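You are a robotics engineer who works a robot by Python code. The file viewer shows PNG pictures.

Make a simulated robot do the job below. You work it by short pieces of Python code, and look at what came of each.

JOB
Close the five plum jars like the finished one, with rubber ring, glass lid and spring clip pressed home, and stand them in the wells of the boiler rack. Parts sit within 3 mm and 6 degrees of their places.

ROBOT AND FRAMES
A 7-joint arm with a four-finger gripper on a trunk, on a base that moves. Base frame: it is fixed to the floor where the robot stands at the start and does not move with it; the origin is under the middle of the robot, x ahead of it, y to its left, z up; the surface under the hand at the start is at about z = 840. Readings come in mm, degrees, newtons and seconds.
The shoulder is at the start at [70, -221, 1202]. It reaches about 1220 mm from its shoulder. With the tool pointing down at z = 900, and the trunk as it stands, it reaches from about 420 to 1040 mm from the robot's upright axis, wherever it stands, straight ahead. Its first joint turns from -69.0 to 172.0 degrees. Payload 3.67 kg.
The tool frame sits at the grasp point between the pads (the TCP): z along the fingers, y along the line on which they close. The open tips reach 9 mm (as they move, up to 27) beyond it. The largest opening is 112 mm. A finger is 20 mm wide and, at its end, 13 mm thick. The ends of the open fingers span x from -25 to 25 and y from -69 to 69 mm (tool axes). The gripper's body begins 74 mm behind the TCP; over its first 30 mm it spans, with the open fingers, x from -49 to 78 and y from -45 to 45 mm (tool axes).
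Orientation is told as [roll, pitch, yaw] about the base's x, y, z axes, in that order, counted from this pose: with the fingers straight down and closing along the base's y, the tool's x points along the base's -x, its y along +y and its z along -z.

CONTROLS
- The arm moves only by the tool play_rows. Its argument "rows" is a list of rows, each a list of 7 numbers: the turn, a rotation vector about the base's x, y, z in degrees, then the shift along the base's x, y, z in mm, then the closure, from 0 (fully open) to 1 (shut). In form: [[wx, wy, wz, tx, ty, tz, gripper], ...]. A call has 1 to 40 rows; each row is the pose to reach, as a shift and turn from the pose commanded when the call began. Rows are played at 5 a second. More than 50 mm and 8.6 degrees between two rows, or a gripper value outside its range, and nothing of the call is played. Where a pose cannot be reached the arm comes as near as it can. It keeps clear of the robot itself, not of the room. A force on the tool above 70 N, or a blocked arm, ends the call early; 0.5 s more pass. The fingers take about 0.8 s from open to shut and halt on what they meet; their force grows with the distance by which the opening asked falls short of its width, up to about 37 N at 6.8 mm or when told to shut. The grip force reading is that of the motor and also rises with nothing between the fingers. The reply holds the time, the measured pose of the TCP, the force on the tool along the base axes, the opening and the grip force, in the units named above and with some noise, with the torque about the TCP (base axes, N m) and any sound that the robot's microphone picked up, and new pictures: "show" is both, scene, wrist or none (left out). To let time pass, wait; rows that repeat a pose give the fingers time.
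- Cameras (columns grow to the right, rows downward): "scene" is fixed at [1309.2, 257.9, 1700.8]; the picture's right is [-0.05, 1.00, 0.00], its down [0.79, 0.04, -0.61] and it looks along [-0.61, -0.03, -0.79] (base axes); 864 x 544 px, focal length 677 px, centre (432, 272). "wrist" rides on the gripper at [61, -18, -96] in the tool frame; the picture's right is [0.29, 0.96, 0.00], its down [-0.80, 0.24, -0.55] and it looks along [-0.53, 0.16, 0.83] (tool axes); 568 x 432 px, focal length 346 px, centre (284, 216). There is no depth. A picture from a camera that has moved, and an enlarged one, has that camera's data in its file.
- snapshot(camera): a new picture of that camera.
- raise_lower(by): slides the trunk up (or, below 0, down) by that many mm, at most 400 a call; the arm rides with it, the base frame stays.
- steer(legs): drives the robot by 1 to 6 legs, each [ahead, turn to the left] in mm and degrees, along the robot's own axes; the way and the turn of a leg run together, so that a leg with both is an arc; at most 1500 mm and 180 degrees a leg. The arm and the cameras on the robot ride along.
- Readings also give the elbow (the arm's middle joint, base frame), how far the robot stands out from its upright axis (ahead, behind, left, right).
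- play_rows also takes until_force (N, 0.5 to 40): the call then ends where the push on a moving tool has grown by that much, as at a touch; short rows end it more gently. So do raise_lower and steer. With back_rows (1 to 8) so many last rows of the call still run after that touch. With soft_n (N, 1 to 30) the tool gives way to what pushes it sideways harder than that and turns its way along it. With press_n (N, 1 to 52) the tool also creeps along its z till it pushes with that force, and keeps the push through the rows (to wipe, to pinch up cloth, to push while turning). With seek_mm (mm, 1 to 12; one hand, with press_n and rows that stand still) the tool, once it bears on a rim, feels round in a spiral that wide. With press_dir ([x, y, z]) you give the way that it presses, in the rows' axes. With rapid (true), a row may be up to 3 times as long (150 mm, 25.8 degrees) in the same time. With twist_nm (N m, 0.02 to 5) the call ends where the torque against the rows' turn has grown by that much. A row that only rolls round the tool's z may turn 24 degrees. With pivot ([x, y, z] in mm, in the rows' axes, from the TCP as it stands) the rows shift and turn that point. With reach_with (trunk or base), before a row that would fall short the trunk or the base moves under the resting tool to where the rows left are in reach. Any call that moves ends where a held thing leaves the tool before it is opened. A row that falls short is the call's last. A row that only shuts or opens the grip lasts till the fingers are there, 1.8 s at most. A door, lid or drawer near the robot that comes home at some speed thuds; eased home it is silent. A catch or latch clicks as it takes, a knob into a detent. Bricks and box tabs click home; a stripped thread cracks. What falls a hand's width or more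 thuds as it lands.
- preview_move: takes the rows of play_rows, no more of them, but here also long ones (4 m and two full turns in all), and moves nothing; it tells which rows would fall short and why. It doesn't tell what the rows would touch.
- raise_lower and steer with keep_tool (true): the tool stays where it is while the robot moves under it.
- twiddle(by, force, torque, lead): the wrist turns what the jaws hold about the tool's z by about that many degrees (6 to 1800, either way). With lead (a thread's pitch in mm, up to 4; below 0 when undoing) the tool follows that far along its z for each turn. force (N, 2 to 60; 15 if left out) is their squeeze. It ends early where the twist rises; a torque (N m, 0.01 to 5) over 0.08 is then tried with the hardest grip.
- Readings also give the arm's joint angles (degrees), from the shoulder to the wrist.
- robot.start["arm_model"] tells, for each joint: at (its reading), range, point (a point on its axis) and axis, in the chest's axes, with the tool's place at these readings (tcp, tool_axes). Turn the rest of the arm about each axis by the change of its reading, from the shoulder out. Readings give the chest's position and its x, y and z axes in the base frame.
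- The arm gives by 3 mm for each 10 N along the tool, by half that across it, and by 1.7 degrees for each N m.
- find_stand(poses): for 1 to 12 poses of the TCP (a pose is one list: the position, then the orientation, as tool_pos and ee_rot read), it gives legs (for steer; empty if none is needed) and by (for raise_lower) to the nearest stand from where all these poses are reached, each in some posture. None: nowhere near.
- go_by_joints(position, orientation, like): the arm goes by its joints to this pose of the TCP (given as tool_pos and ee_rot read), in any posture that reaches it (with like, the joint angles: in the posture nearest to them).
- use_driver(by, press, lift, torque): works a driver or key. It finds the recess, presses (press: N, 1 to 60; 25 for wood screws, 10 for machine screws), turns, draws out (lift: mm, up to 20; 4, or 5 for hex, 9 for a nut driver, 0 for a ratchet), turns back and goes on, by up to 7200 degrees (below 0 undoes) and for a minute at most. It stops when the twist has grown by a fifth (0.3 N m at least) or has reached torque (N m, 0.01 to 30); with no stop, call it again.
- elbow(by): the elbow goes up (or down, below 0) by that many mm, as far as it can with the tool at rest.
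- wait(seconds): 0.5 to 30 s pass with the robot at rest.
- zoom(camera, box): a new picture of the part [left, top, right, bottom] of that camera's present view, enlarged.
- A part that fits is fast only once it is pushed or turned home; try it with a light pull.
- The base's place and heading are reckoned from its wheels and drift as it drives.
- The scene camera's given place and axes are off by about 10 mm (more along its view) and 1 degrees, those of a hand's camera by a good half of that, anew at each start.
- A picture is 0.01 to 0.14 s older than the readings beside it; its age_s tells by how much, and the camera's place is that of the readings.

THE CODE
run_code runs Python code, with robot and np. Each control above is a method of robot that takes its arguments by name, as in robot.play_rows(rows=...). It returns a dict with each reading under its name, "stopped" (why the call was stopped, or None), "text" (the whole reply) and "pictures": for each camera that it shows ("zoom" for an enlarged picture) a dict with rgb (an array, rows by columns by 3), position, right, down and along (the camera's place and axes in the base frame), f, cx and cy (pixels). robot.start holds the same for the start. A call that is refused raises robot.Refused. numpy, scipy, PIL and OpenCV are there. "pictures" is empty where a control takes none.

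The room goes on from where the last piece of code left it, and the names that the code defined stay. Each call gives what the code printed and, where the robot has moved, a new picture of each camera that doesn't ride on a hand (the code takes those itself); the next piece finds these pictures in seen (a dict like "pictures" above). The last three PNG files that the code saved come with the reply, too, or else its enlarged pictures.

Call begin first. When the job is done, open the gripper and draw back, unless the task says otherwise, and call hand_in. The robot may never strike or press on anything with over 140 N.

Request:
begin()

```text
The code runs in /workdir/runs/start0.
t: 0.0
tool_pos: [618.8, 148.4, 1134.3]
ee_rot: [0.0, 0.0, 0.0]
contact_force: [-0.1, -0.9, 0.3]
torque: [-0.02, 0.02, -0.01]
opening: 111.8
grip_force: 0.0
joint angles: [151.5, -8.3, 37.2, 103.2, -14.2, -50.0, 45.8]
elbow: [338.0, -123.8, 1637.7]
trunk travel left (down, up): [-650.0, 190.0]
robot x, y, heading: [-2.7, 3.4, -0.2]
stands out: [688.0, 280.0, 300.0, 300.0]
chest position: [1.1, -0.0, 1201.9]
chest axes: [[1.0, 0.0, -0.0002], [0.0, 1.0, 0.0001], [0.0002, -0.0001, 1.0]]
at 0 s; pictures: scene
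```

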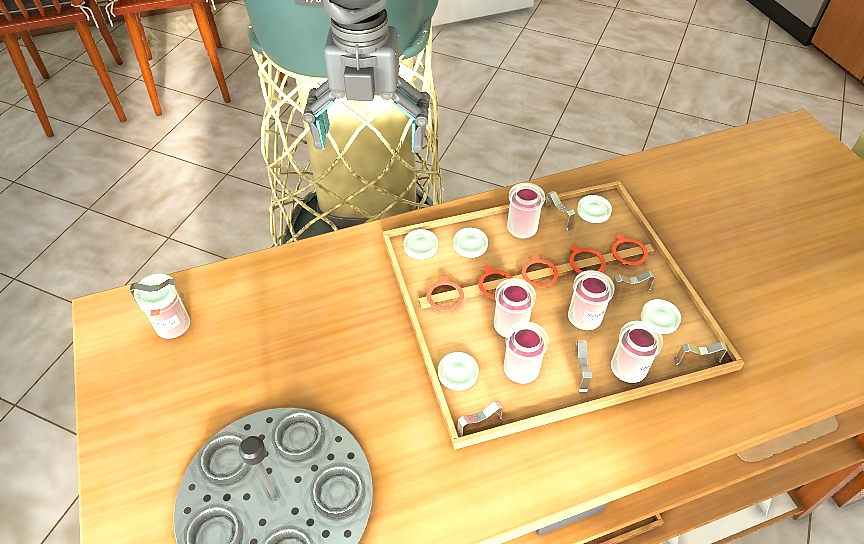

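```python
from PIL import Image
import cv2, json
print(robot.start.keys())
print(robot.start['arm_model'])
def save(p,name):
    Image.fromarray(np.asarray(p['rgb']).astype(np.uint8)).save(name)
r=robot.zoom(camera='scene',box=[110,250,220,350]); 
print(r['pictures'].keys(), r['pictures']['zoom']['rgb'].shape, {k:v for k,v in r['pictures']['zoom'].items() if k!='rgb'})
save(r['pictures']['zoom'],'a.png')
r=robot.zoom(camera='scene',box=[380,170,750,455]); save(r['pictures']['zoom'],'b.png')
r=robot.zoom(camera='scene',box=[160,390,400,544]); save(r['pictures']['zoom'],'c.png')
```

```text
dict_keys(['stopped', 'text', 't', 'tool_pos', 'ee_rot', 'contact_force', 'torque', 'opening', 'grip_force', 'joint angles', 'elbow', 'trunk travel left (down, up)', 'robot x, y, heading', 'stands out', 'chest position', 'chest axes', 'pictures', 'arm_model'])
{'at': [151.5, -8.25, 37.17, 103.16, -14.18, -50.01, 45.81], 'range': [[-66.0, 170.0], [-23.0, 147.0], [-147.0, 147.0], [2.0, 144.0], [-164.0, 164.0], [-115.0, 115.0], [-172.0, 172.0]], 'point': [[69.8, -136.1, 0.1], [69.8, -221.4, 0.1], [143.4, -199.0, 135.8], [339.4, -124.8, 435.7], [443.7, -30.3, 364.2], [618.1, 149.0, 154.5], [618.1, 149.0, 99.5]], 'axis': [[0.0, -1.0, 0.0001], [0.8789, 0.0, -0.477], [0.472, 0.1437, 0.8698], [-0.5856, 0.7886, 0.1875], [0.5342, 0.5494, -0.6425], [0.7171, -0.697, 0.0003], [0.0003, -0.0001, -1.0]], 'slides': [False, False, False, False, False, False, False], 'tcp': [618.1, 149.0, -67.0], 'tool_axes': [[-1.0, 0.0, -0.0003], [0.0, 1.0, -0.0001], [0.0003, -0.0001, -1.0]]}
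dict_keys(['zoom']) (544, 864, 3) {'position': array([1309.2,  257.9, 1700.8]), 'right': array([-0.0452,  0.999 ,  0.    ]), 'down': array([ 0.788 ,  0.0356, -0.6147]), 'along': array([-0.6141, -0.0278, -0.7888]), 'f': 3681.2, 'cx': 1884.5, 'cy': 119.7, 'age_s': 0.108}
at 0 s; pictures: a.png, b.png, c.png
```

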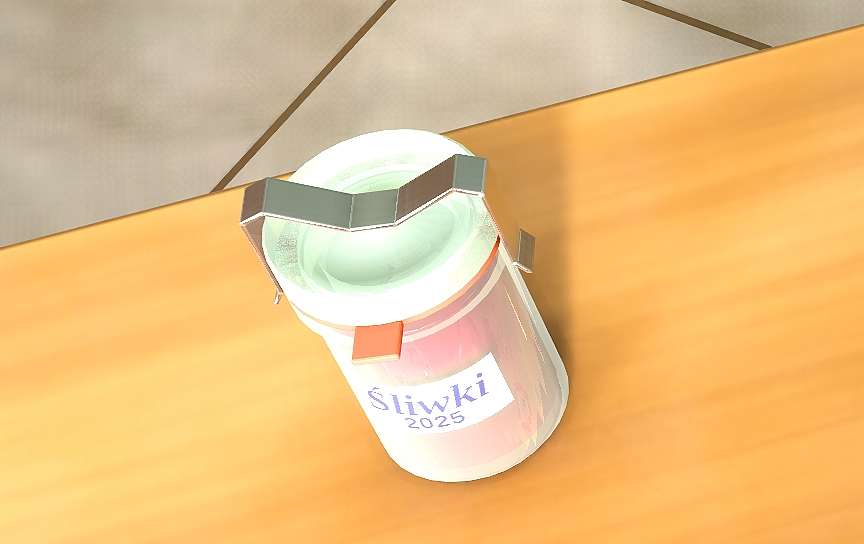

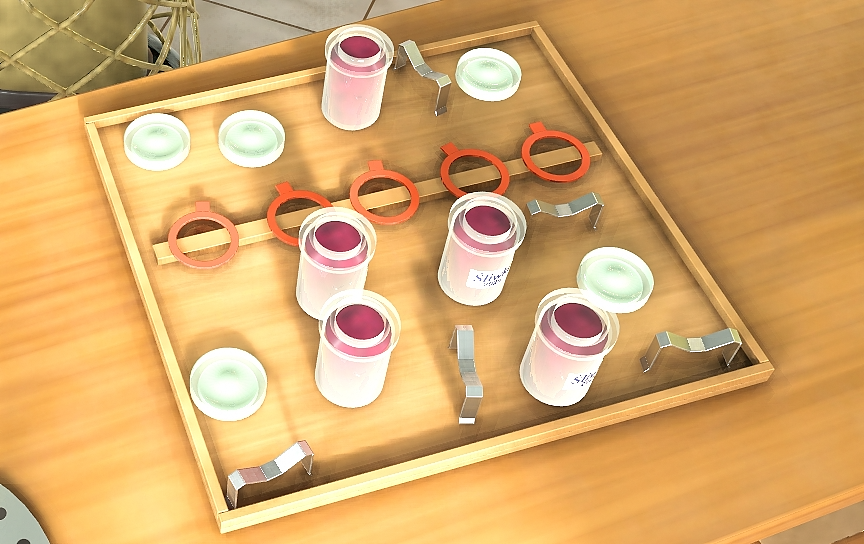

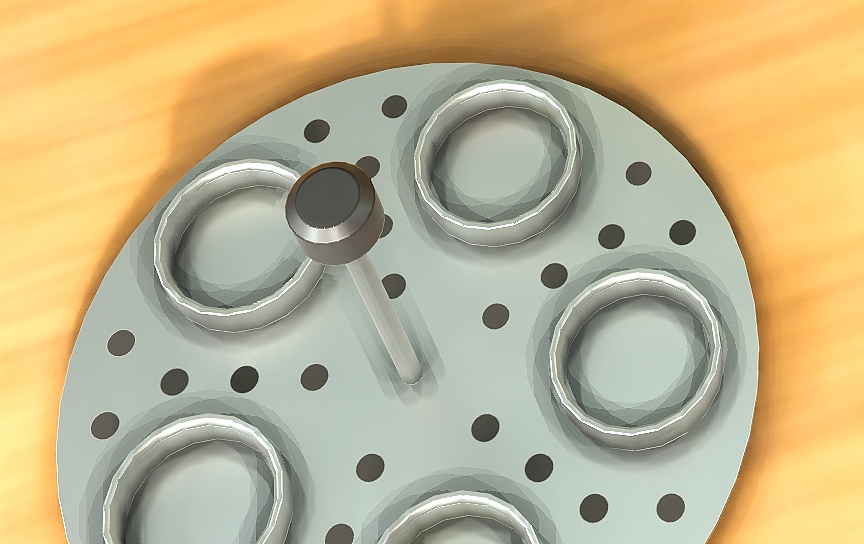

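```python
def ray(p,u,v):
    d=np.array(p['along'])+np.array(p['right'])*(u-p['cx'])/p['f']+np.array(p['down'])*(v-p['cy'])/p['f']
    return np.array(p['position'],float),d/np.linalg.norm(d)
def bp(p,u,v,z):
    o,d=ray(p,u,v); return o+d*(z-o[2])/d[2]
def proj(p,X):
    X=np.asarray(X,float)-np.array(p['position'])
    w=X@np.array(p['along'])
    return np.stack([p['cx']+p['f']*(X@np.array(p['right']))/w,p['cy']+p['f']*(X@np.array(p['down']))/w],-1)
S0=robot.start['pictures']['scene']
for n,(u,v,z) in dict(fin=(171,322,840),j1=(523,224,845),j2=(512,322,845),j3=(522,367,845),j4=(586,315,845),j5=(630,367,845),l1=(421,243,855),l2=(470,241,855),l3=(594,208,855),l4=(661,315,855),l5=(458,370,855),r1=(445,294,860),r5=(630,251,860),rack=(275,496,845),t1=(385,232,860),t2=(620,183,860),t3=(742,364,860),t4=(455,442,860),e1=(73,298,840),e2=(805,111,840)).items():
    print(n,bp(S0,u,v,z).round())
r=robot.zoom(camera='scene',box=[480,260,624,350]); save(r['pictures']['zoom'],'a.png')
r=robot.zoom(camera='scene',box=[396,220,540,320]); save(r['pictures']['zoom'],'b.png')
r=robot.zoom(camera='scene',box=[600,290,744,390]); save(r['pictures']['zoom'],'c.png')
```

```text
fin [ 754. -166.  840.]
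j1 [533. 377. 845.]
j2 [733. 353. 845.]
j3 [811. 366. 845.]
j4 [716. 467. 845.]
j5 [804. 521. 845.]
l1 [591. 207. 855.]
l2 [583. 288. 855.]
l3 [500. 499. 855.]
l4 [717. 577. 855.]
l5 [826. 273. 855.]
r1 [697. 250. 860.]
r5 [597. 546. 860.]
rack [1014.   44.  845.]
t1 [574. 147. 860.]
t2 [442. 549. 860.]
t3 [801. 677. 860.]
t4 [937. 271. 860.]
e1 [ 716. -332.  840.]
e2 [202. 947. 840.]
at 0 s; pictures: a.png, b.png, c.png
```

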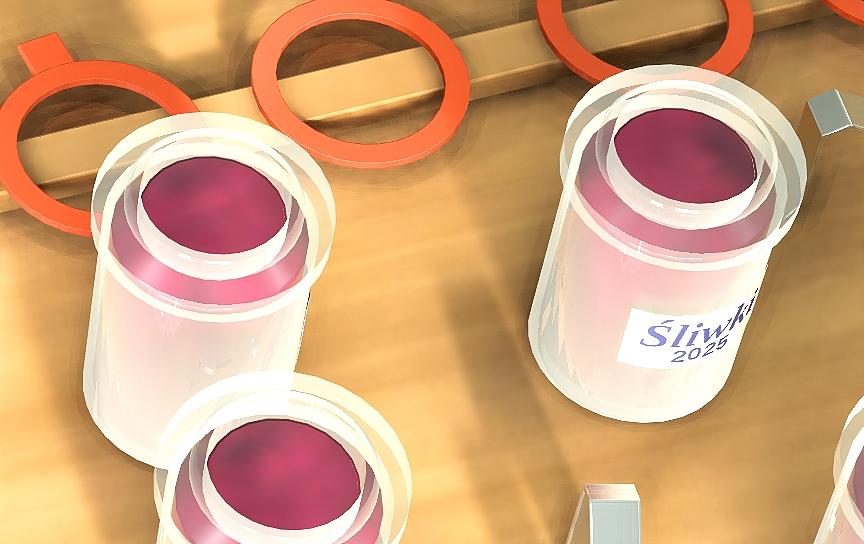

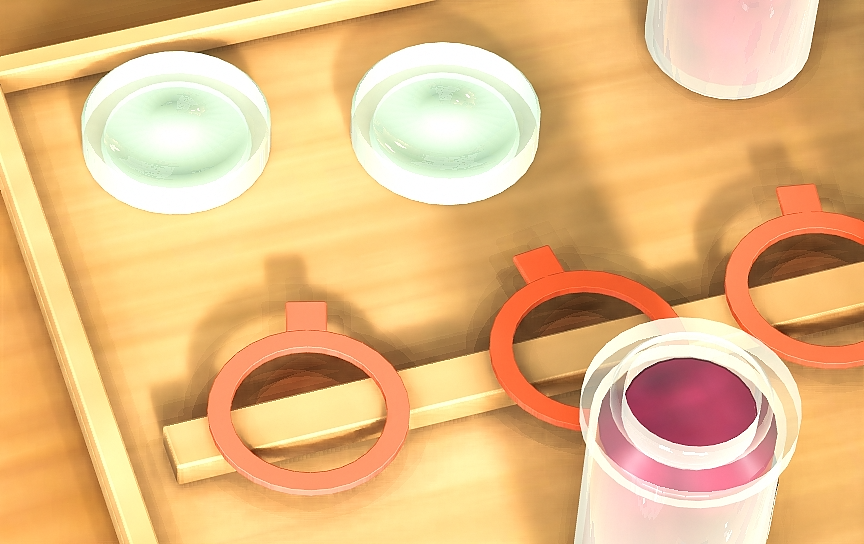

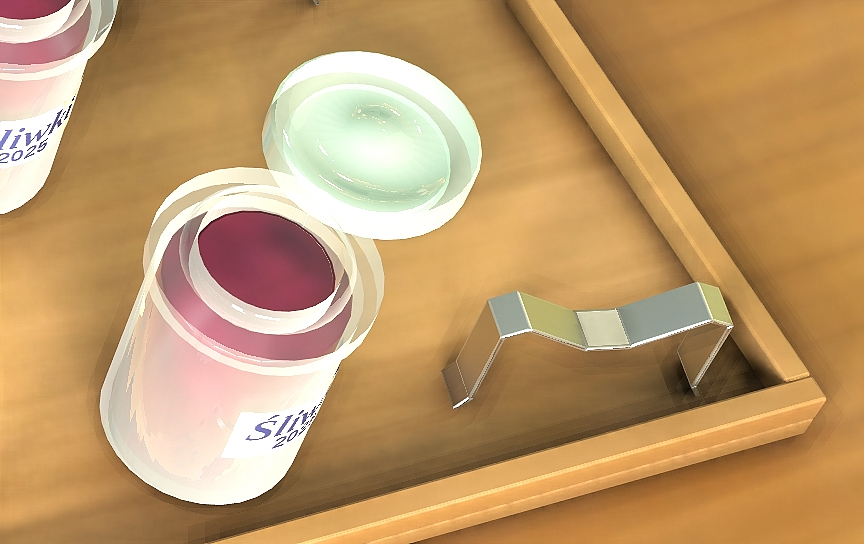

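```python
from scipy.spatial.transform import Rotation as Rot
import pickle, time
R0=np.diag([-1.,1,-1])
def Rof(e): return Rot.from_euler('xyz',e,degrees=True).as_matrix()@R0
def eof(R): return Rot.from_matrix(R@R0.T).as_euler('xyz',degrees=True)
st=dict(robot.start); G=[0.0]
def upd(r):
    global st
    if 'tool_pos' in r: st=r
    return r
def P(): return np.array(st['tool_pos'],float)
def RR(): return Rof(st['ee_rot'])
def info(r=None):
    r=r or st
    print('t',r['t'],'pos',r['tool_pos'],'rot',r['ee_rot'],'F',r['contact_force'],'T',r['torque'],'open',r['opening'],'gf',r['grip_force'],'stop',r['stopped'])
r=robot.snapshot(camera='wrist'); print(r.keys()); print(r['text'])
W=r['pictures']['wrist']; print({k:v for k,v in W.items() if k!='rgb'})
save(W,'a.png')
r=robot.wait(seconds=0.5); print(r['text'])
```

```text
dict_keys(['stopped', 'text', 'taken', 'pictures'])
taken
{'position': array([ 558.2,  131.1, 1231. ]), 'right': array([-2.863e-01,  9.581e-01,  8.000e-04]), 'down': array([0.7977, 0.2379, 0.5542]), 'along': array([ 0.5307,  0.1593, -0.8324]), 'f': 346.4, 'cx': 284.0, 'cy': 216.0, 'age_s': 0.111}
t: 0.5
tool_pos: [618.8, 148.4, 1134.3]
ee_rot: [0.0, 0.0, 0.0]
contact_force: [-0.4, -0.2, 0.1]
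mean force: [0.36, 0.24, -0.2]
torque: [0.01, 0.05, -0.01]
opening: 111.8
grip_force: 0.1
joint angles: [151.5, -8.3, 37.2, 103.2, -14.2, -50.0, 45.8]
elbow: [338.0, -123.8, 1637.7]
trunk travel left (down, up): [-650.0, 190.0]
robot x, y, heading: [-2.7, 3.4, -0.2]
stands out: [688.0, 280.0, 300.0, 300.0]
chest position: [1.1, -0.0, 1201.9]
chest axes: [[1.0, 0.0, -0.0002], [0.0, 1.0, 0.0001], [0.0002, -0.0001, 1.0]]
at 1 s; pictures: scene, a.png
```

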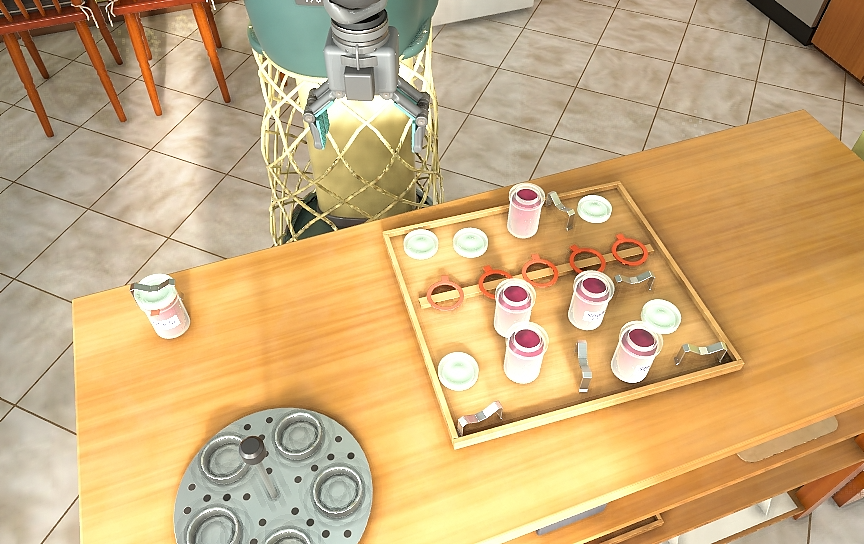

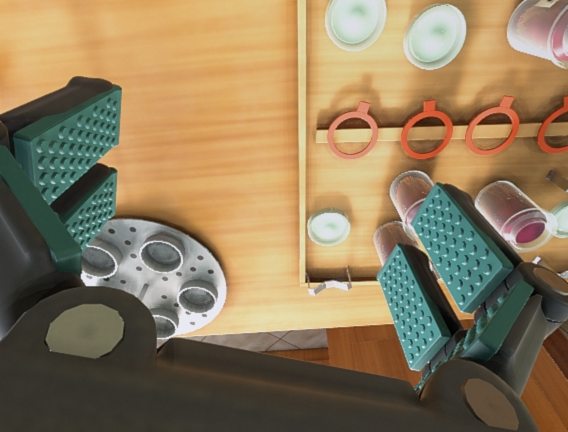

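```python
def mkrows(pos=None,R=None,g=None,step=40,astep=7,hold=0,ease=True,n=None):
    p0=P(); Ra=RR()
    dp=np.zeros(3) if pos is None else np.array(pos,float)-p0
    rv=np.zeros(3) if R is None else Rot.from_matrix(R@Ra.T).as_rotvec(degrees=True)
    g=G[0] if g is None else g
    if n is None: n=int(max(1,np.ceil(np.linalg.norm(dp)/step),np.ceil(np.linalg.norm(rv)/astep)))
    s=np.arange(1,n+1)/n
    if ease and n>=3:
        s=np.concatenate([[0.35/n],s[:-1]-0.0,[1-0.3/n,1]])
    rows=[list(rv*k)+list(dp*k)+[g] for k in s]
    rows+= [rows[-1]]*hold
    return [[float(x) for x in r] for r in rows]
def move(pos=None,e=None,g=None,step=40,astep=7,hold=0,R=None,quiet=False,ease=True,**kw):
    if e is not None: R=Rof(e)
    if g is not None: G[0]=g
    for it in range(5):
        rows=mkrows(pos,R,None,step,astep,hold,ease)
        r=upd(robot.play_rows(rows=rows[:40],**kw))
        if len(rows)<=40 or r['stopped']: break
    if not quiet or r['stopped']: info(r)
    return r
def prev(pos=None,e=None,R=None):
    if e is not None: R=Rof(e)
    rows=mkrows(pos,R,None,60,10,0,False)
    r=robot.preview_move(rows=rows[:40]); print(r['text']); return r
SH=[]
def snap(name=None,box=None,cam='wrist'):
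    if box is None: p=robot.snapshot(camera=cam)['pictures'][cam]
    else: p=robot.zoom(camera=cam,box=[int(b) for b in box])['pictures']['zoom']
    p=dict(p); p['tp']=P(); p['tR']=RR(); p['cam']=cam; p['base']=st['robot x, y, heading']
    SH.append(p)
    if name: save(p,name)
    return p
upd(r)
prev([700,-150,1060],[0,0,0])
print(robot.find_stand(poses=[[1110,44,930,0,0,0],[533,377,930,0,0,0],[830,640,860,0,0,0],[900,280,860,0,0,0]])['text'])
```

```text
every row is in reach
legs: [[0.0, 45.0], [212.1, 0.0], [0.0, -15.0]]
by: 0.0
at 1 s; pictures: scene
```

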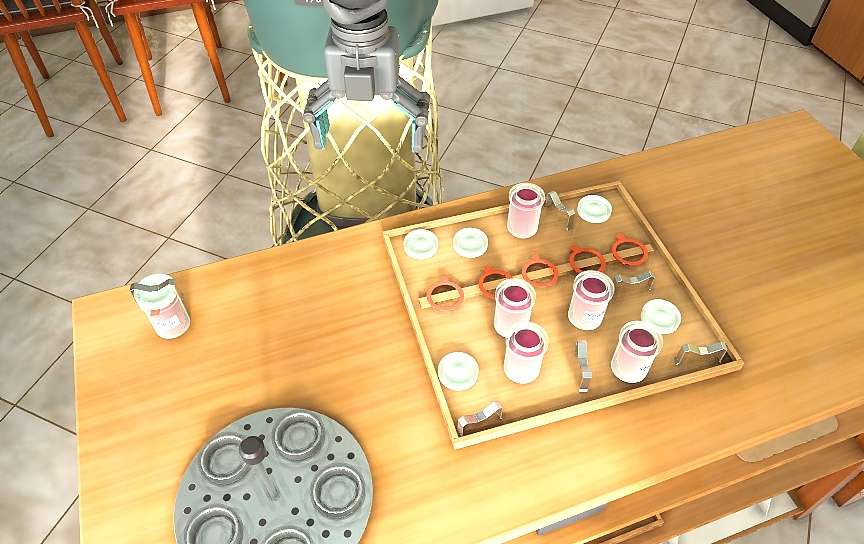

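```python
move([740,-160,1134],[0,0,0])
move([745,-160,1020],[0,0,0],hold=2)
p=snap('a.png')
```

```text
t 3.2 pos [740.1, -160.1, 1135.0] rot [0.1, 0.0, 0.0] F [0.0, -0.1, 0.4] T [0.02, -0.04, -0.03] open 111.8 gf 0.1 stop None
t 4.7 pos [745.8, -159.2, 1018.1] rot [0.0, 0.0, 0.0] F [-0.1, 0.2, 1.3] T [-0.03, 0.0, 0.06] open 111.8 gf 0.1 stop None
at 5 s; pictures: scene, a.png
```

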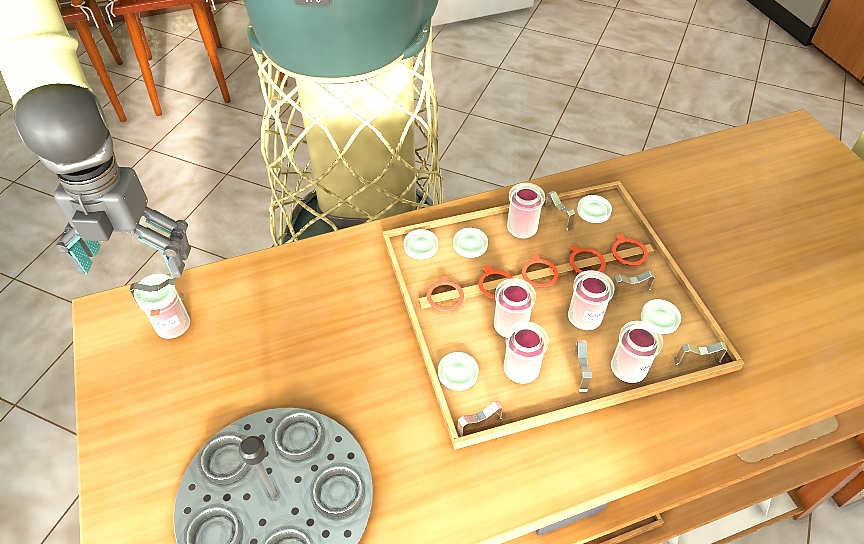

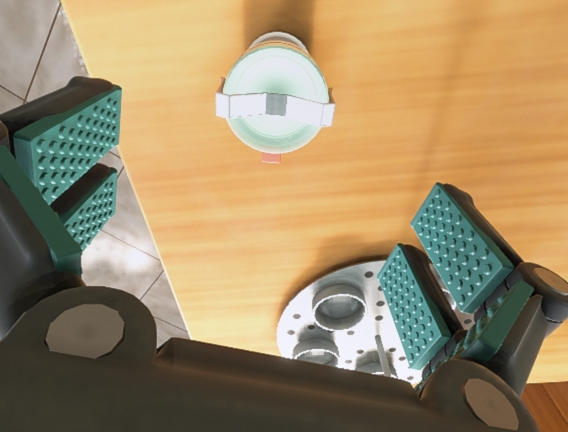

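```python
pa=snap('a.png',[190,20,370,170])
move([650,-190,1020],[0,0,0],hold=2)
move([660,-190,985],[0,-30,0],hold=2)
pb=snap('b.png')
```

```text
t 6.5 pos [649.0, -191.1, 1020.7] rot [0.0, 0.0, 0.0] F [0.1, 0.7, -0.7] T [0.02, 0.02, 0.0] open 111.8 gf 0.2 stop None
t 8.7 pos [659.5, -189.5, 985.9] rot [-0.3, -30.0, 0.1] F [-0.1, -0.6, -0.8] T [-0.01, -0.01, 0.01] open 111.8 gf 0.0 stop None
at 9 s; pictures: scene, a.png, b.png
```

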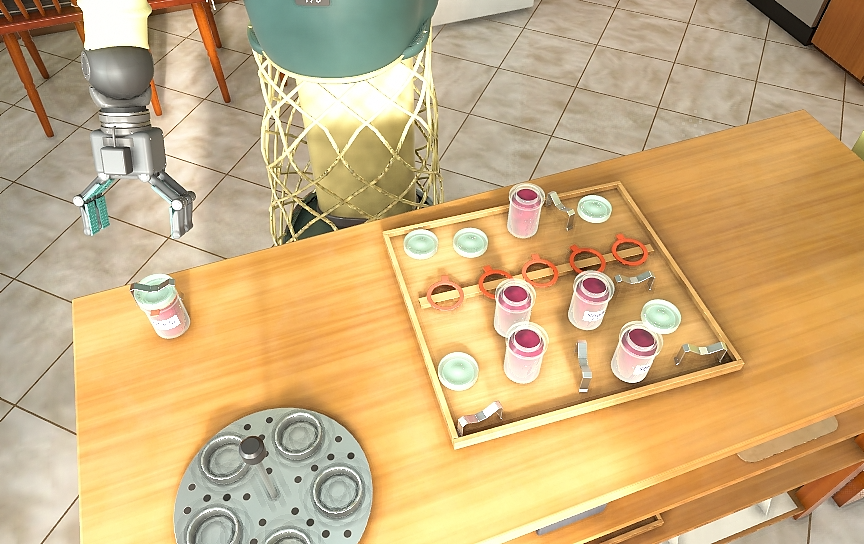

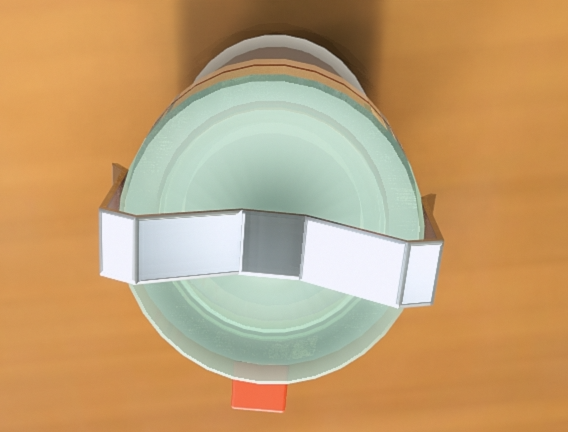

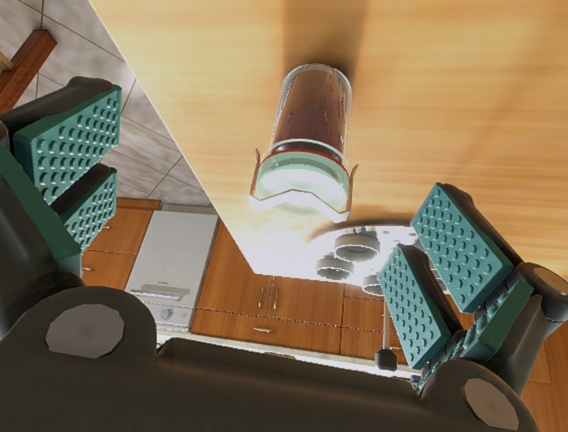

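```python
pb=snap('a.png',[210,50,400,230])
prev([660,-190,935],[0,-50,0])
```

```text
every row is in reach
at 9 s; pictures: scene, a.png
```

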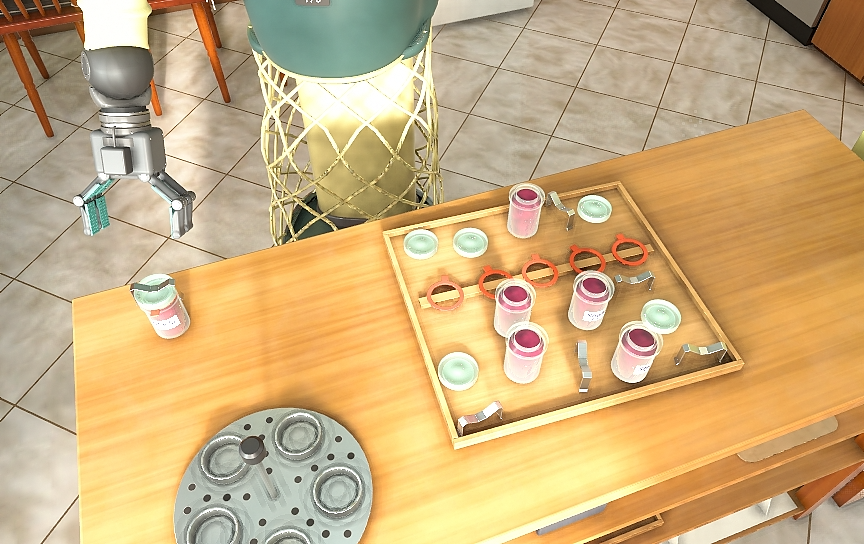

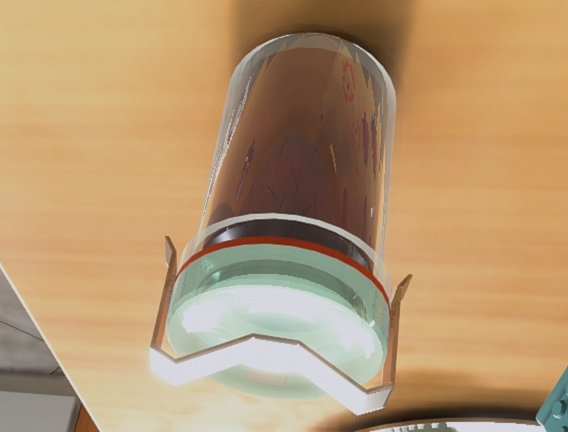

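```python
move([660,-185,930],[0,-50,0],hold=2)
pc0=snap('b.png')
uv=proj(pc0,[752,-166,915]); print(uv)
pc=snap('a.png',[uv[0]-130,uv[1]-120,uv[0]+130,uv[1]+90])
```

```text
t 11.1 pos [660.8, -183.5, 932.1] rot [0.3, -49.8, -0.3] F [-0.3, 0.0, -0.8] T [0.01, -0.03, -0.03] open 111.8 gf 0.0 stop None
[290.95148721 209.55261239]
at 11 s; pictures: scene, b.png, a.png
```

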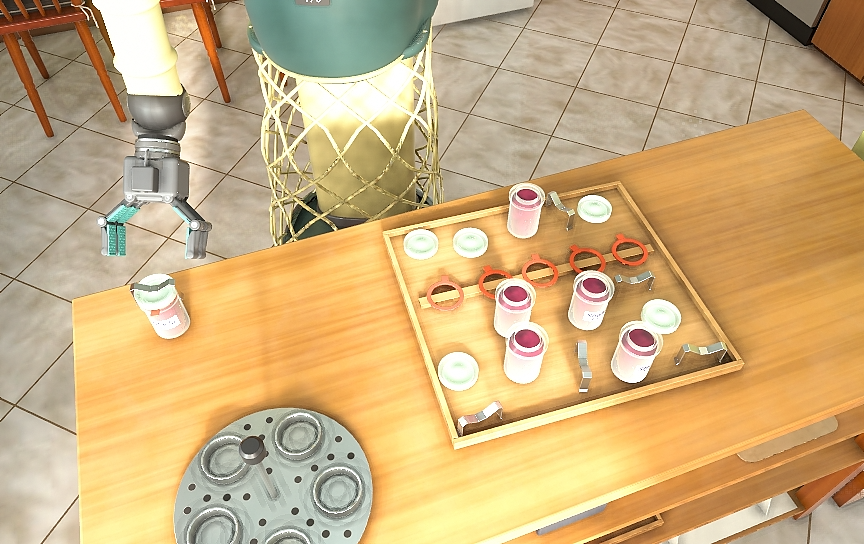

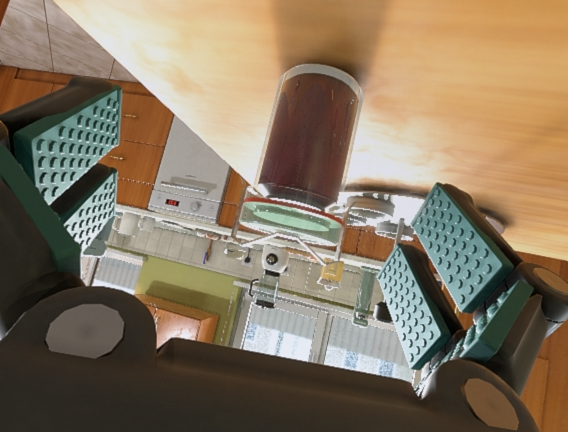

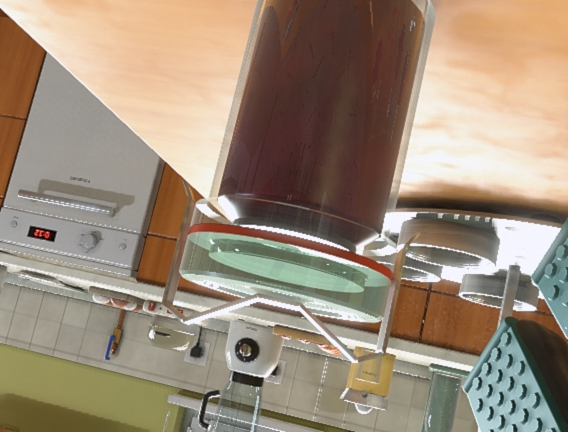

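```python
move([640,-185,1020],[0,-30,0])
move([620,-100,1150],[0,0,0])
snap('a.png',[240,130,460,270],'scene')
print(st['text'])
```

```text
t 12.6 pos [639.3, -187.6, 1021.4] rot [0.0, -30.3, 0.1] F [0.9, 0.3, -0.2] T [0.0, 0.03, 0.0] open 111.8 gf 0.0 stop None
t 14.4 pos [621.7, -100.3, 1145.4] rot [0.0, -0.1, 0.0] F [-0.8, -0.2, 0.4] T [-0.02, 0.0, -0.01] open 111.8 gf 0.0 stop None
t: 14.4
tool_pos: [621.7, -100.3, 1145.4]
ee_rot: [0.0, -0.1, 0.0]
contact_force: [-0.8, -0.2, 0.4]
torque: [-0.02, 0.0, -0.01]
opening: 111.8
grip_force: 0.0
joint angles: [162.2, -6.8, 9.9, 116.6, 4.7, -44.8, 8.2]
elbow: [258.3, -154.1, 1681.9]
joints allow a turn about the tool's z of: [30.0, -240.0]
trunk travel left (down, up): [-650.0, 190.0]
robot x, y, heading: [-2.7, 3.4, -0.2]
stands out: [683.0, 280.0, 300.0, 300.0]
chest position: [1.0, -0.4, 1202.2]
chest axes: [[1.0, 0.0, -0.0001], [0.0, 1.0, 0.0004], [0.0001, -0.0004, 1.0]]
at 14 s; pictures: scene, a.png
```

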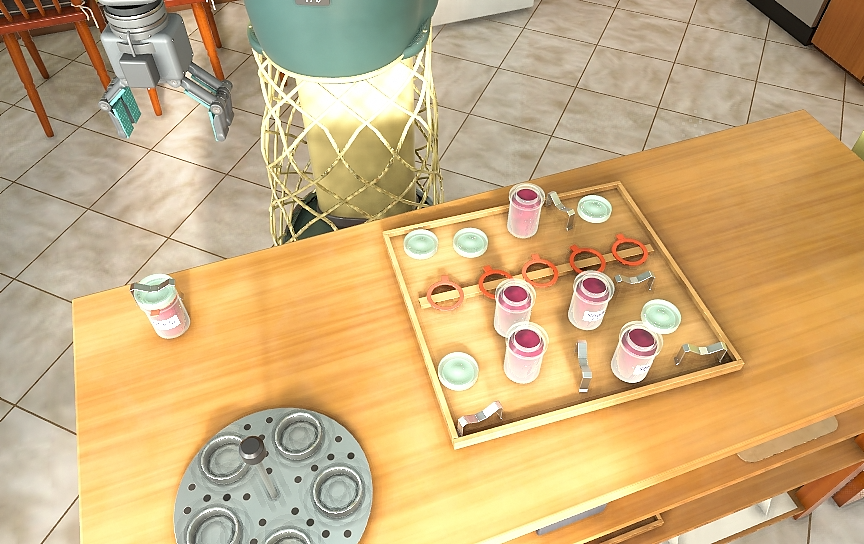

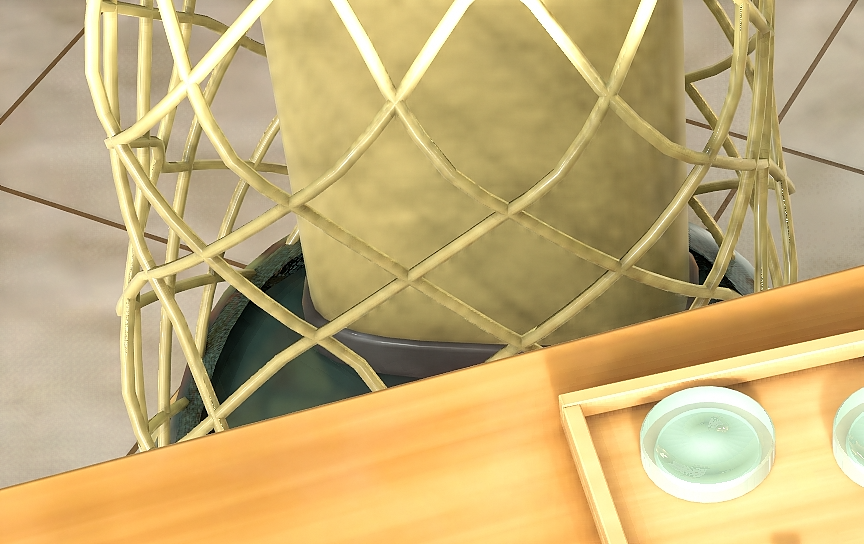

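```python
r=upd(robot.steer(legs=[[0,70],[210,0],[0,-48]])); print(r['text'])
```

```text
t: 21.3
tool_pos: [687.9, 335.6, 1145.0]
ee_rot: [0.0, 0.1, 21.3]
contact_force: [-0.1, 0.3, 0.1]
torque: [-0.06, 0.01, -0.02]
opening: 111.8
grip_force: 0.1
joint angles: [162.2, -6.8, 10.0, 116.7, 4.7, -44.7, 8.2]
elbow: [372.9, 156.5, 1680.4]
trunk travel left (down, up): [-650.0, 190.0]
robot x, y, heading: [71.0, 201.6, 21.4]
stands out: [682.0, 280.0, 300.0, 300.0]
chest position: [72.5, 202.0, 1202.9]
chest axes: [[0.9316, 0.3635, -0.0001], [-0.3635, 0.9316, -0.0002], [0.0, 0.0003, 1.0]]
at 21 s; pictures: scene
```

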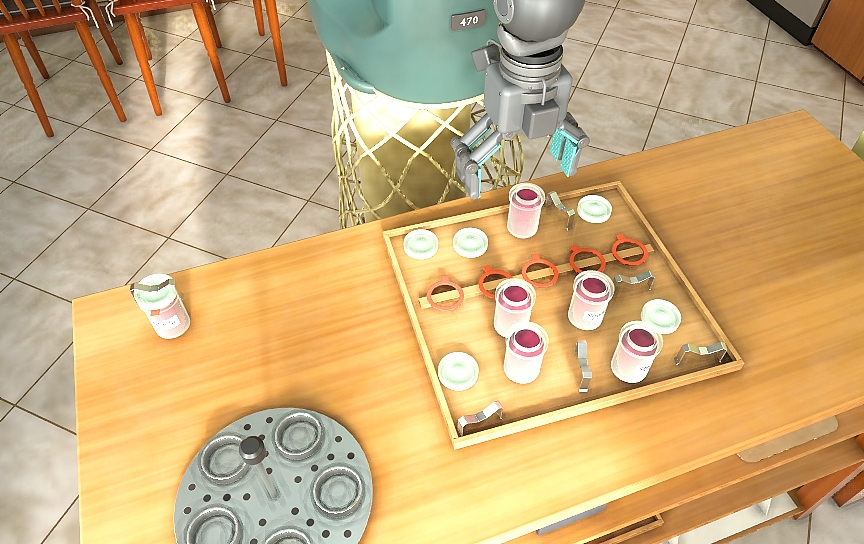

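```python
for ps in ([830,640,860],[1110,44,930],[1060,-50,1060],[533,377,930],[500,499,855],[591,207,855],[900,280,860]):
    print(ps,end=' '); prev(ps,[0,0,21])
move([688,380,1130],[0,0,21],hold=3)
p=snap('a.png')
print(st['text'])
```

```text
[830, 640, 860] every row is in reach
[1110, 44, 930] every row is in reach
[1060, -50, 1060] every row is in reach
[533, 377, 930] every row is in reach
[500, 499, 855] every row is in reach
[591, 207, 855] every row is in reach
[900, 280, 860] every row is in reach
t 23.0 pos [686.3, 379.0, 1130.4] rot [0.0, -0.1, 20.9] F [-0.5, -0.1, 0.3] T [-0.01, -0.01, -0.01] open 111.8 gf 0.1 stop None
t: 23.0
tool_pos: [686.3, 379.0, 1130.4]
ee_rot: [0.0, -0.1, 20.9]
contact_force: [-0.5, -0.1, 0.3]
mean force: [-0.02, 0.0, 0.06]
torque: [-0.01, -0.01, -0.01]
opening: 111.8
grip_force: 0.1
joint angles: [159.7, -9.6, 12.3, 113.8, 6.5, -44.5, 10.8]
elbow: [381.5, 185.3, 1670.1]
joints allow a turn about the tool's z of: [20.0, -240.0]
trunk travel left (down, up): [-650.0, 190.0]
robot x, y, heading: [71.0, 201.6, 21.5]
stands out: [699.0, 280.0, 300.0, 300.0]
chest position: [72.6, 201.6, 1202.9]
chest axes: [[0.9312, 0.3644, -0.0001], [-0.3644, 0.9312, 0.0001], [0.0002, -0.0001, 1.0]]
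at 23 s; pictures: scene, a.png
```

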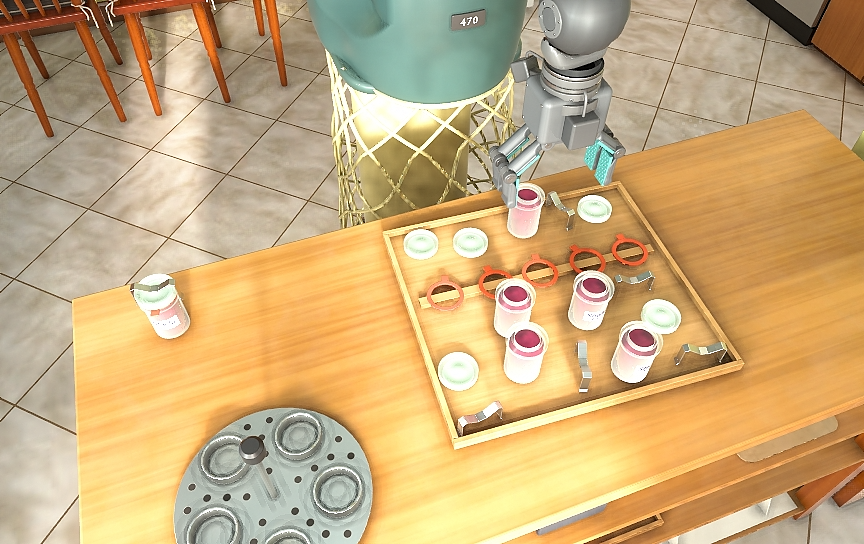

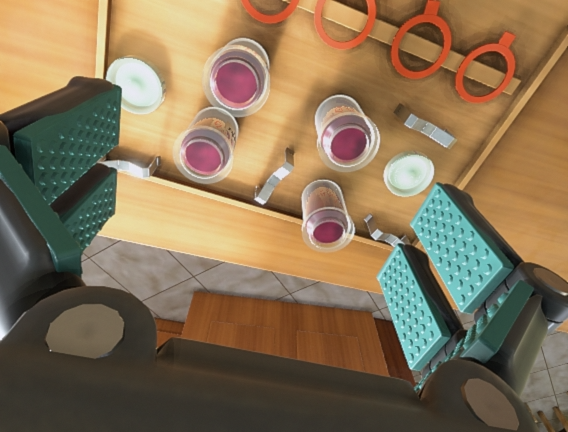

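```python
for z in (960,980,1000,1020): print(z,bp(S0,252,444,z).round())
def go(pos=None,e=None,g=None,R=None,tol=0.35,quiet=True,**kw):
    if e is not None: R=Rof(e)
    if R is None: R=RR()
    if pos is None: pos=P()
    pos=np.array(pos,float)
    r=move(pos,None,g,R=R,hold=3,quiet=True,**kw)
    for i in range(3):
        if r['stopped']: break
        er=np.linalg.norm(pos-P()); ea=np.degrees(Rot.from_matrix(R@RR().T).magnitude())
        if er<tol and ea<0.2: break
        r=move(pos,None,None,R=R,hold=2,quiet=True)
    if not quiet: info(r)
    return r
go([930,20,1130],[0,0,21],quiet=False)
p=snap('a.png'); print(st['text'])
```

```text
960 [994.  35. 960.]
980 [1003.   41.  980.]
1000 [1011.   47. 1000.]
1020 [1020.   53. 1020.]
t 28.7 pos [930.6, 21.0, 1130.5] rot [0.1, 0.0, 21.0] F [0.9, 1.1, 0.2] T [0.02, -0.01, -0.01] open 111.8 gf 0.1 stop None
t: 28.7
tool_pos: [930.6, 21.0, 1130.5]
ee_rot: [0.1, 0.0, 21.0]
contact_force: [0.9, 1.1, 0.2]
mean force: [-0.02, 0.08, 0.11]
torque: [0.02, -0.01, -0.01]
opening: 111.8
grip_force: 0.1
joint angles: [150.7, 16.9, -13.0, 95.5, -9.9, -52.3, -13.1]
elbow: [530.2, -28.2, 1615.8]
joints allow a turn about the tool's z of: [240.0, -190.0]
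trunk travel left (down, up): [-650.0, 190.0]
robot x, y, heading: [71.0, 201.6, 21.5]
stands out: [795.0, 280.0, 300.0, 560.0]
chest position: [74.2, 200.1, 1201.1]
chest axes: [[0.9312, 0.3644, -0.0002], [-0.3644, 0.9312, 0.0005], [0.0003, -0.0004, 1.0]]
at 29 s; pictures: scene, a.png
```

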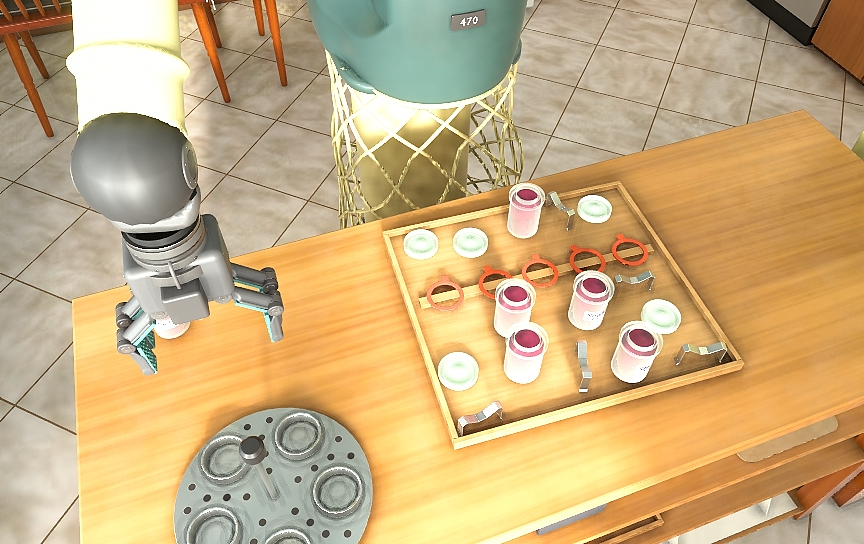

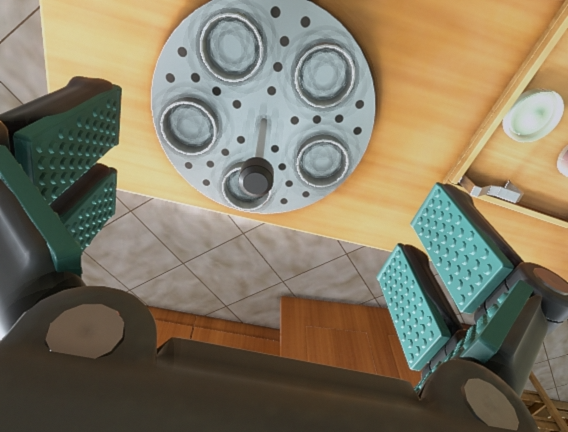

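```python
CAL=[snap()]
c=np.array([1005,40.])
def viewat(c,yaw,z,back=30,pitch=0):
    a=np.radians(yaw); return [c[0]-back*np.cos(a),c[1]-back*np.sin(a),z]
for yaw,z,back in [(21,1070,70),(60,1080,50),(100,1130,70),(140,1080,50),(180,1090,20),(100,1070,30),(-20,1075,40),(-60,1120,60),(-100,1075,50)]:
    ps=viewat(c,yaw,z,back)
    cur=st['ee_rot'][2]
    if abs(yaw-cur)>100: move(None,[0,0,(yaw+cur)/2],quiet=True)
    r=move(ps,[0,0,yaw],hold=4)
    if r['stopped']: break
    upd(robot.wait(seconds=0.5)); print('   ',st['tool_pos'],st['ee_rot'],st['joint angles'])
    CAL.append(snap())
im=np.vstack([np.hstack([np.asarray(p['rgb']) for p in (CAL+CAL)[i*3:i*3+3]]) for i in range(3)])
Image.fromarray(im).save('a.png')
```

```text
t 30.2 pos [938.6, 13.8, 1069.2] rot [0.1, 0.0, 21.0] F [-0.4, 0.1, 0.0] T [-0.02, -0.01, -0.02] open 111.8 gf 0.0 stop None
    [938.7, 13.7, 1068.9] [0.1, 0.0, 21.0] [146.0, 18.3, -12.8, 95.8, -10.2, -47.3, -13.5]
t 33.9 pos [980.3, -3.8, 1080.3] rot [-0.3, 0.2, 59.8] F [-0.5, 0.2, 0.3] T [0.01, 0.0, 0.03] open 111.8 gf 0.1 stop None
    [979.7, -2.9, 1079.8] [-0.2, 0.2, 59.8] [144.7, 26.8, -5.3, 88.8, -23.2, -53.5, -44.7]
t 36.8 pos [1017.3, -30.3, 1128.9] rot [-0.1, -0.3, 100.2] F [-0.1, 0.0, -0.3] T [0.02, -0.03, -0.01] open 111.8 gf 0.1 stop None
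    [1017.2, -30.3, 1129.0] [-0.1, -0.3, 100.2] [144.4, 34.5, 3.4, 80.1, -33.1, -64.4, -82.0]
t 39.8 pos [1043.4, 9.0, 1080.1] rot [0.1, 0.0, 139.8] F [-0.9, 0.8, 0.8] T [0.0, 0.01, 0.03] open 111.8 gf 0.0 stop None
    [1043.3, 8.9, 1080.2] [0.1, 0.0, 139.7] [136.0, 37.5, 14.2, 76.6, -41.1, -65.3, -115.3]
t 42.8 pos [1024.5, 41.8, 1089.6] rot [0.0, 0.1, -179.5] F [0.5, -0.9, -0.3] T [0.0, 0.0, 0.02] open 111.8 gf 0.1 stop None
    [1024.6, 41.8, 1089.6] [0.0, 0.1, -179.5] [136.1, 40.3, 21.1, 80.2, -47.9, -67.6, -149.0]
t 50.5 pos [1011.8, 10.7, 1072.2] rot [-0.1, 0.2, 100.2] F [-0.6, 0.4, -0.3] T [0.0, -0.02, -0.02] open 111.8 gf 0.1 stop None
    [1011.8, 10.7, 1072.2] [-0.1, 0.2, 100.2] [108.6, 60.6, 73.2, 83.2, -81.3, -90.6, -57.5]
t 56.8 pos [967.2, 54.1, 1073.1] rot [-0.1, -0.2, -20.0] F [1.0, -0.2, -0.3] T [0.03, -0.01, -0.02] open 111.8 gf 0.0 stop None
    [967.2, 54.1, 1073.1] [-0.1, -0.2, -20.0] [111.5, 60.7, 70.4, 91.0, -80.0, -89.2, 69.8]
t 60.3 pos [974.7, 91.4, 1120.5] rot [-0.2, 0.1, -59.9] F [0.6, -0.4, -0.1] T [-0.05, -0.01, 0.02] open 111.8 gf 0.1 stop None
    [974.8, 91.6, 1120.6] [-0.2, 0.1, -59.9] [114.3, 56.1, 70.3, 87.6, -76.6, -91.6, 110.6]
t 63.3 pos [1013.7, 88.3, 1074.8] rot [0.3, 0.3, -99.7] F [0.4, -0.2, -0.4] T [-0.04, -0.01, 0.04] open 111.8 gf 0.0 stop None
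    [1013.6, 88.2, 1074.9] [0.3, 0.3, -99.7] [112.3, 53.7, 66.8, 82.2, -76.6, -86.7, 146.6]
at 64 s; pictures: scene, a.png
```

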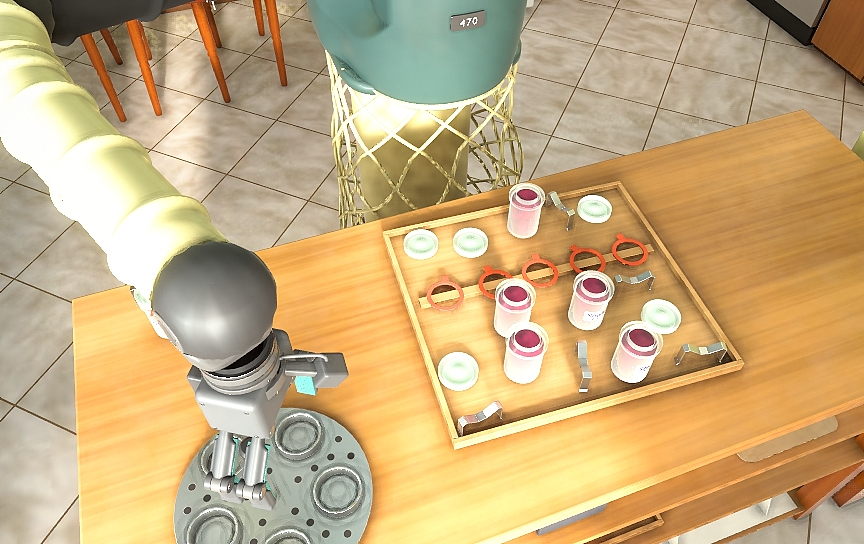

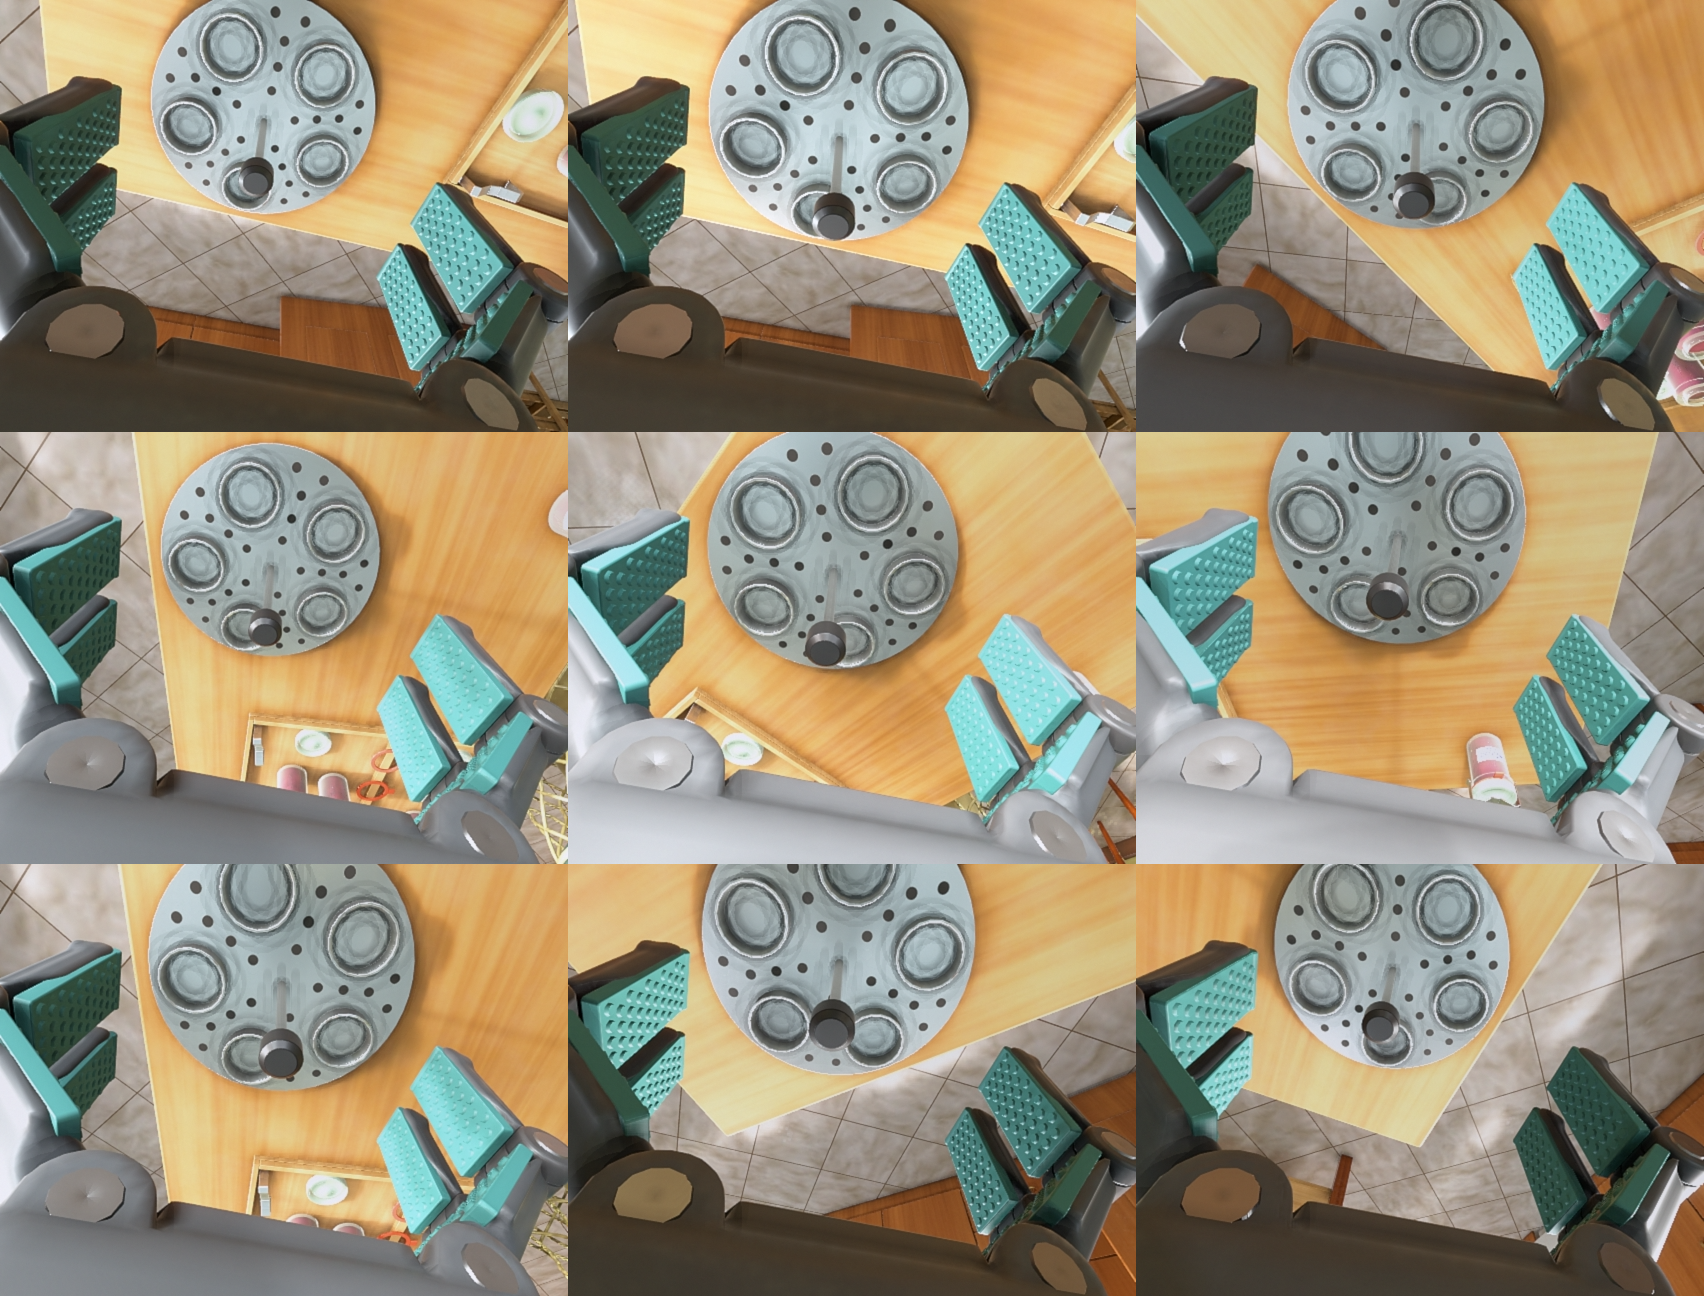

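```python
print(st['elbow'])
move([960,40,1120],[0,0,-40],hold=1)
move([930,20,1120],[0,0,21],hold=2)
print(st['elbow'],st['joint angles'])
r=upd(robot.elbow(by=300)); print(r['text'])
```

```text
[661.7, -234.9, 1316.6]
t 66.3 pos [961.0, 41.7, 1122.0] rot [0.1, -0.1, -40.4] F [0.0, -0.5, -0.4] T [-0.03, 0.0, 0.03] open 111.8 gf 0.0 stop None
t 69.3 pos [928.7, 19.4, 1118.8] rot [-0.2, -0.3, 21.0] F [-0.5, 0.3, -0.7] T [-0.01, 0.03, -0.05] open 111.8 gf 0.1 stop None
[596.1, -327.9, 1295.1] [113.9, 66.1, 73.8, 96.5, -80.3, -94.5, 29.7]
t: 72.6
tool_pos: [928.1, 21.6, 1118.8]
ee_rot: [-0.2, -0.3, 21.0]
contact_force: [-0.4, -0.3, -0.5]
torque: [-0.02, 0.04, -0.01]
opening: 111.8
grip_force: 0.1
joint angles: [151.7, 28.7, -2.1, 96.5, -29.8, -54.6, 2.0]
elbow: [545.1, -123.4, 1588.3]
trunk travel left (down, up): [-654.0, 186.0]
robot x, y, heading: [71.0, 201.6, 21.5]
stands out: [784.0, 280.0, 300.0, 558.0]
chest position: [72.0, 202.0, 1205.0]
chest axes: [[0.9313, 0.3642, -0.0003], [-0.3642, 0.9313, -0.0004], [0.0001, 0.0005, 1.0]]
at 73 s; pictures: scene
```

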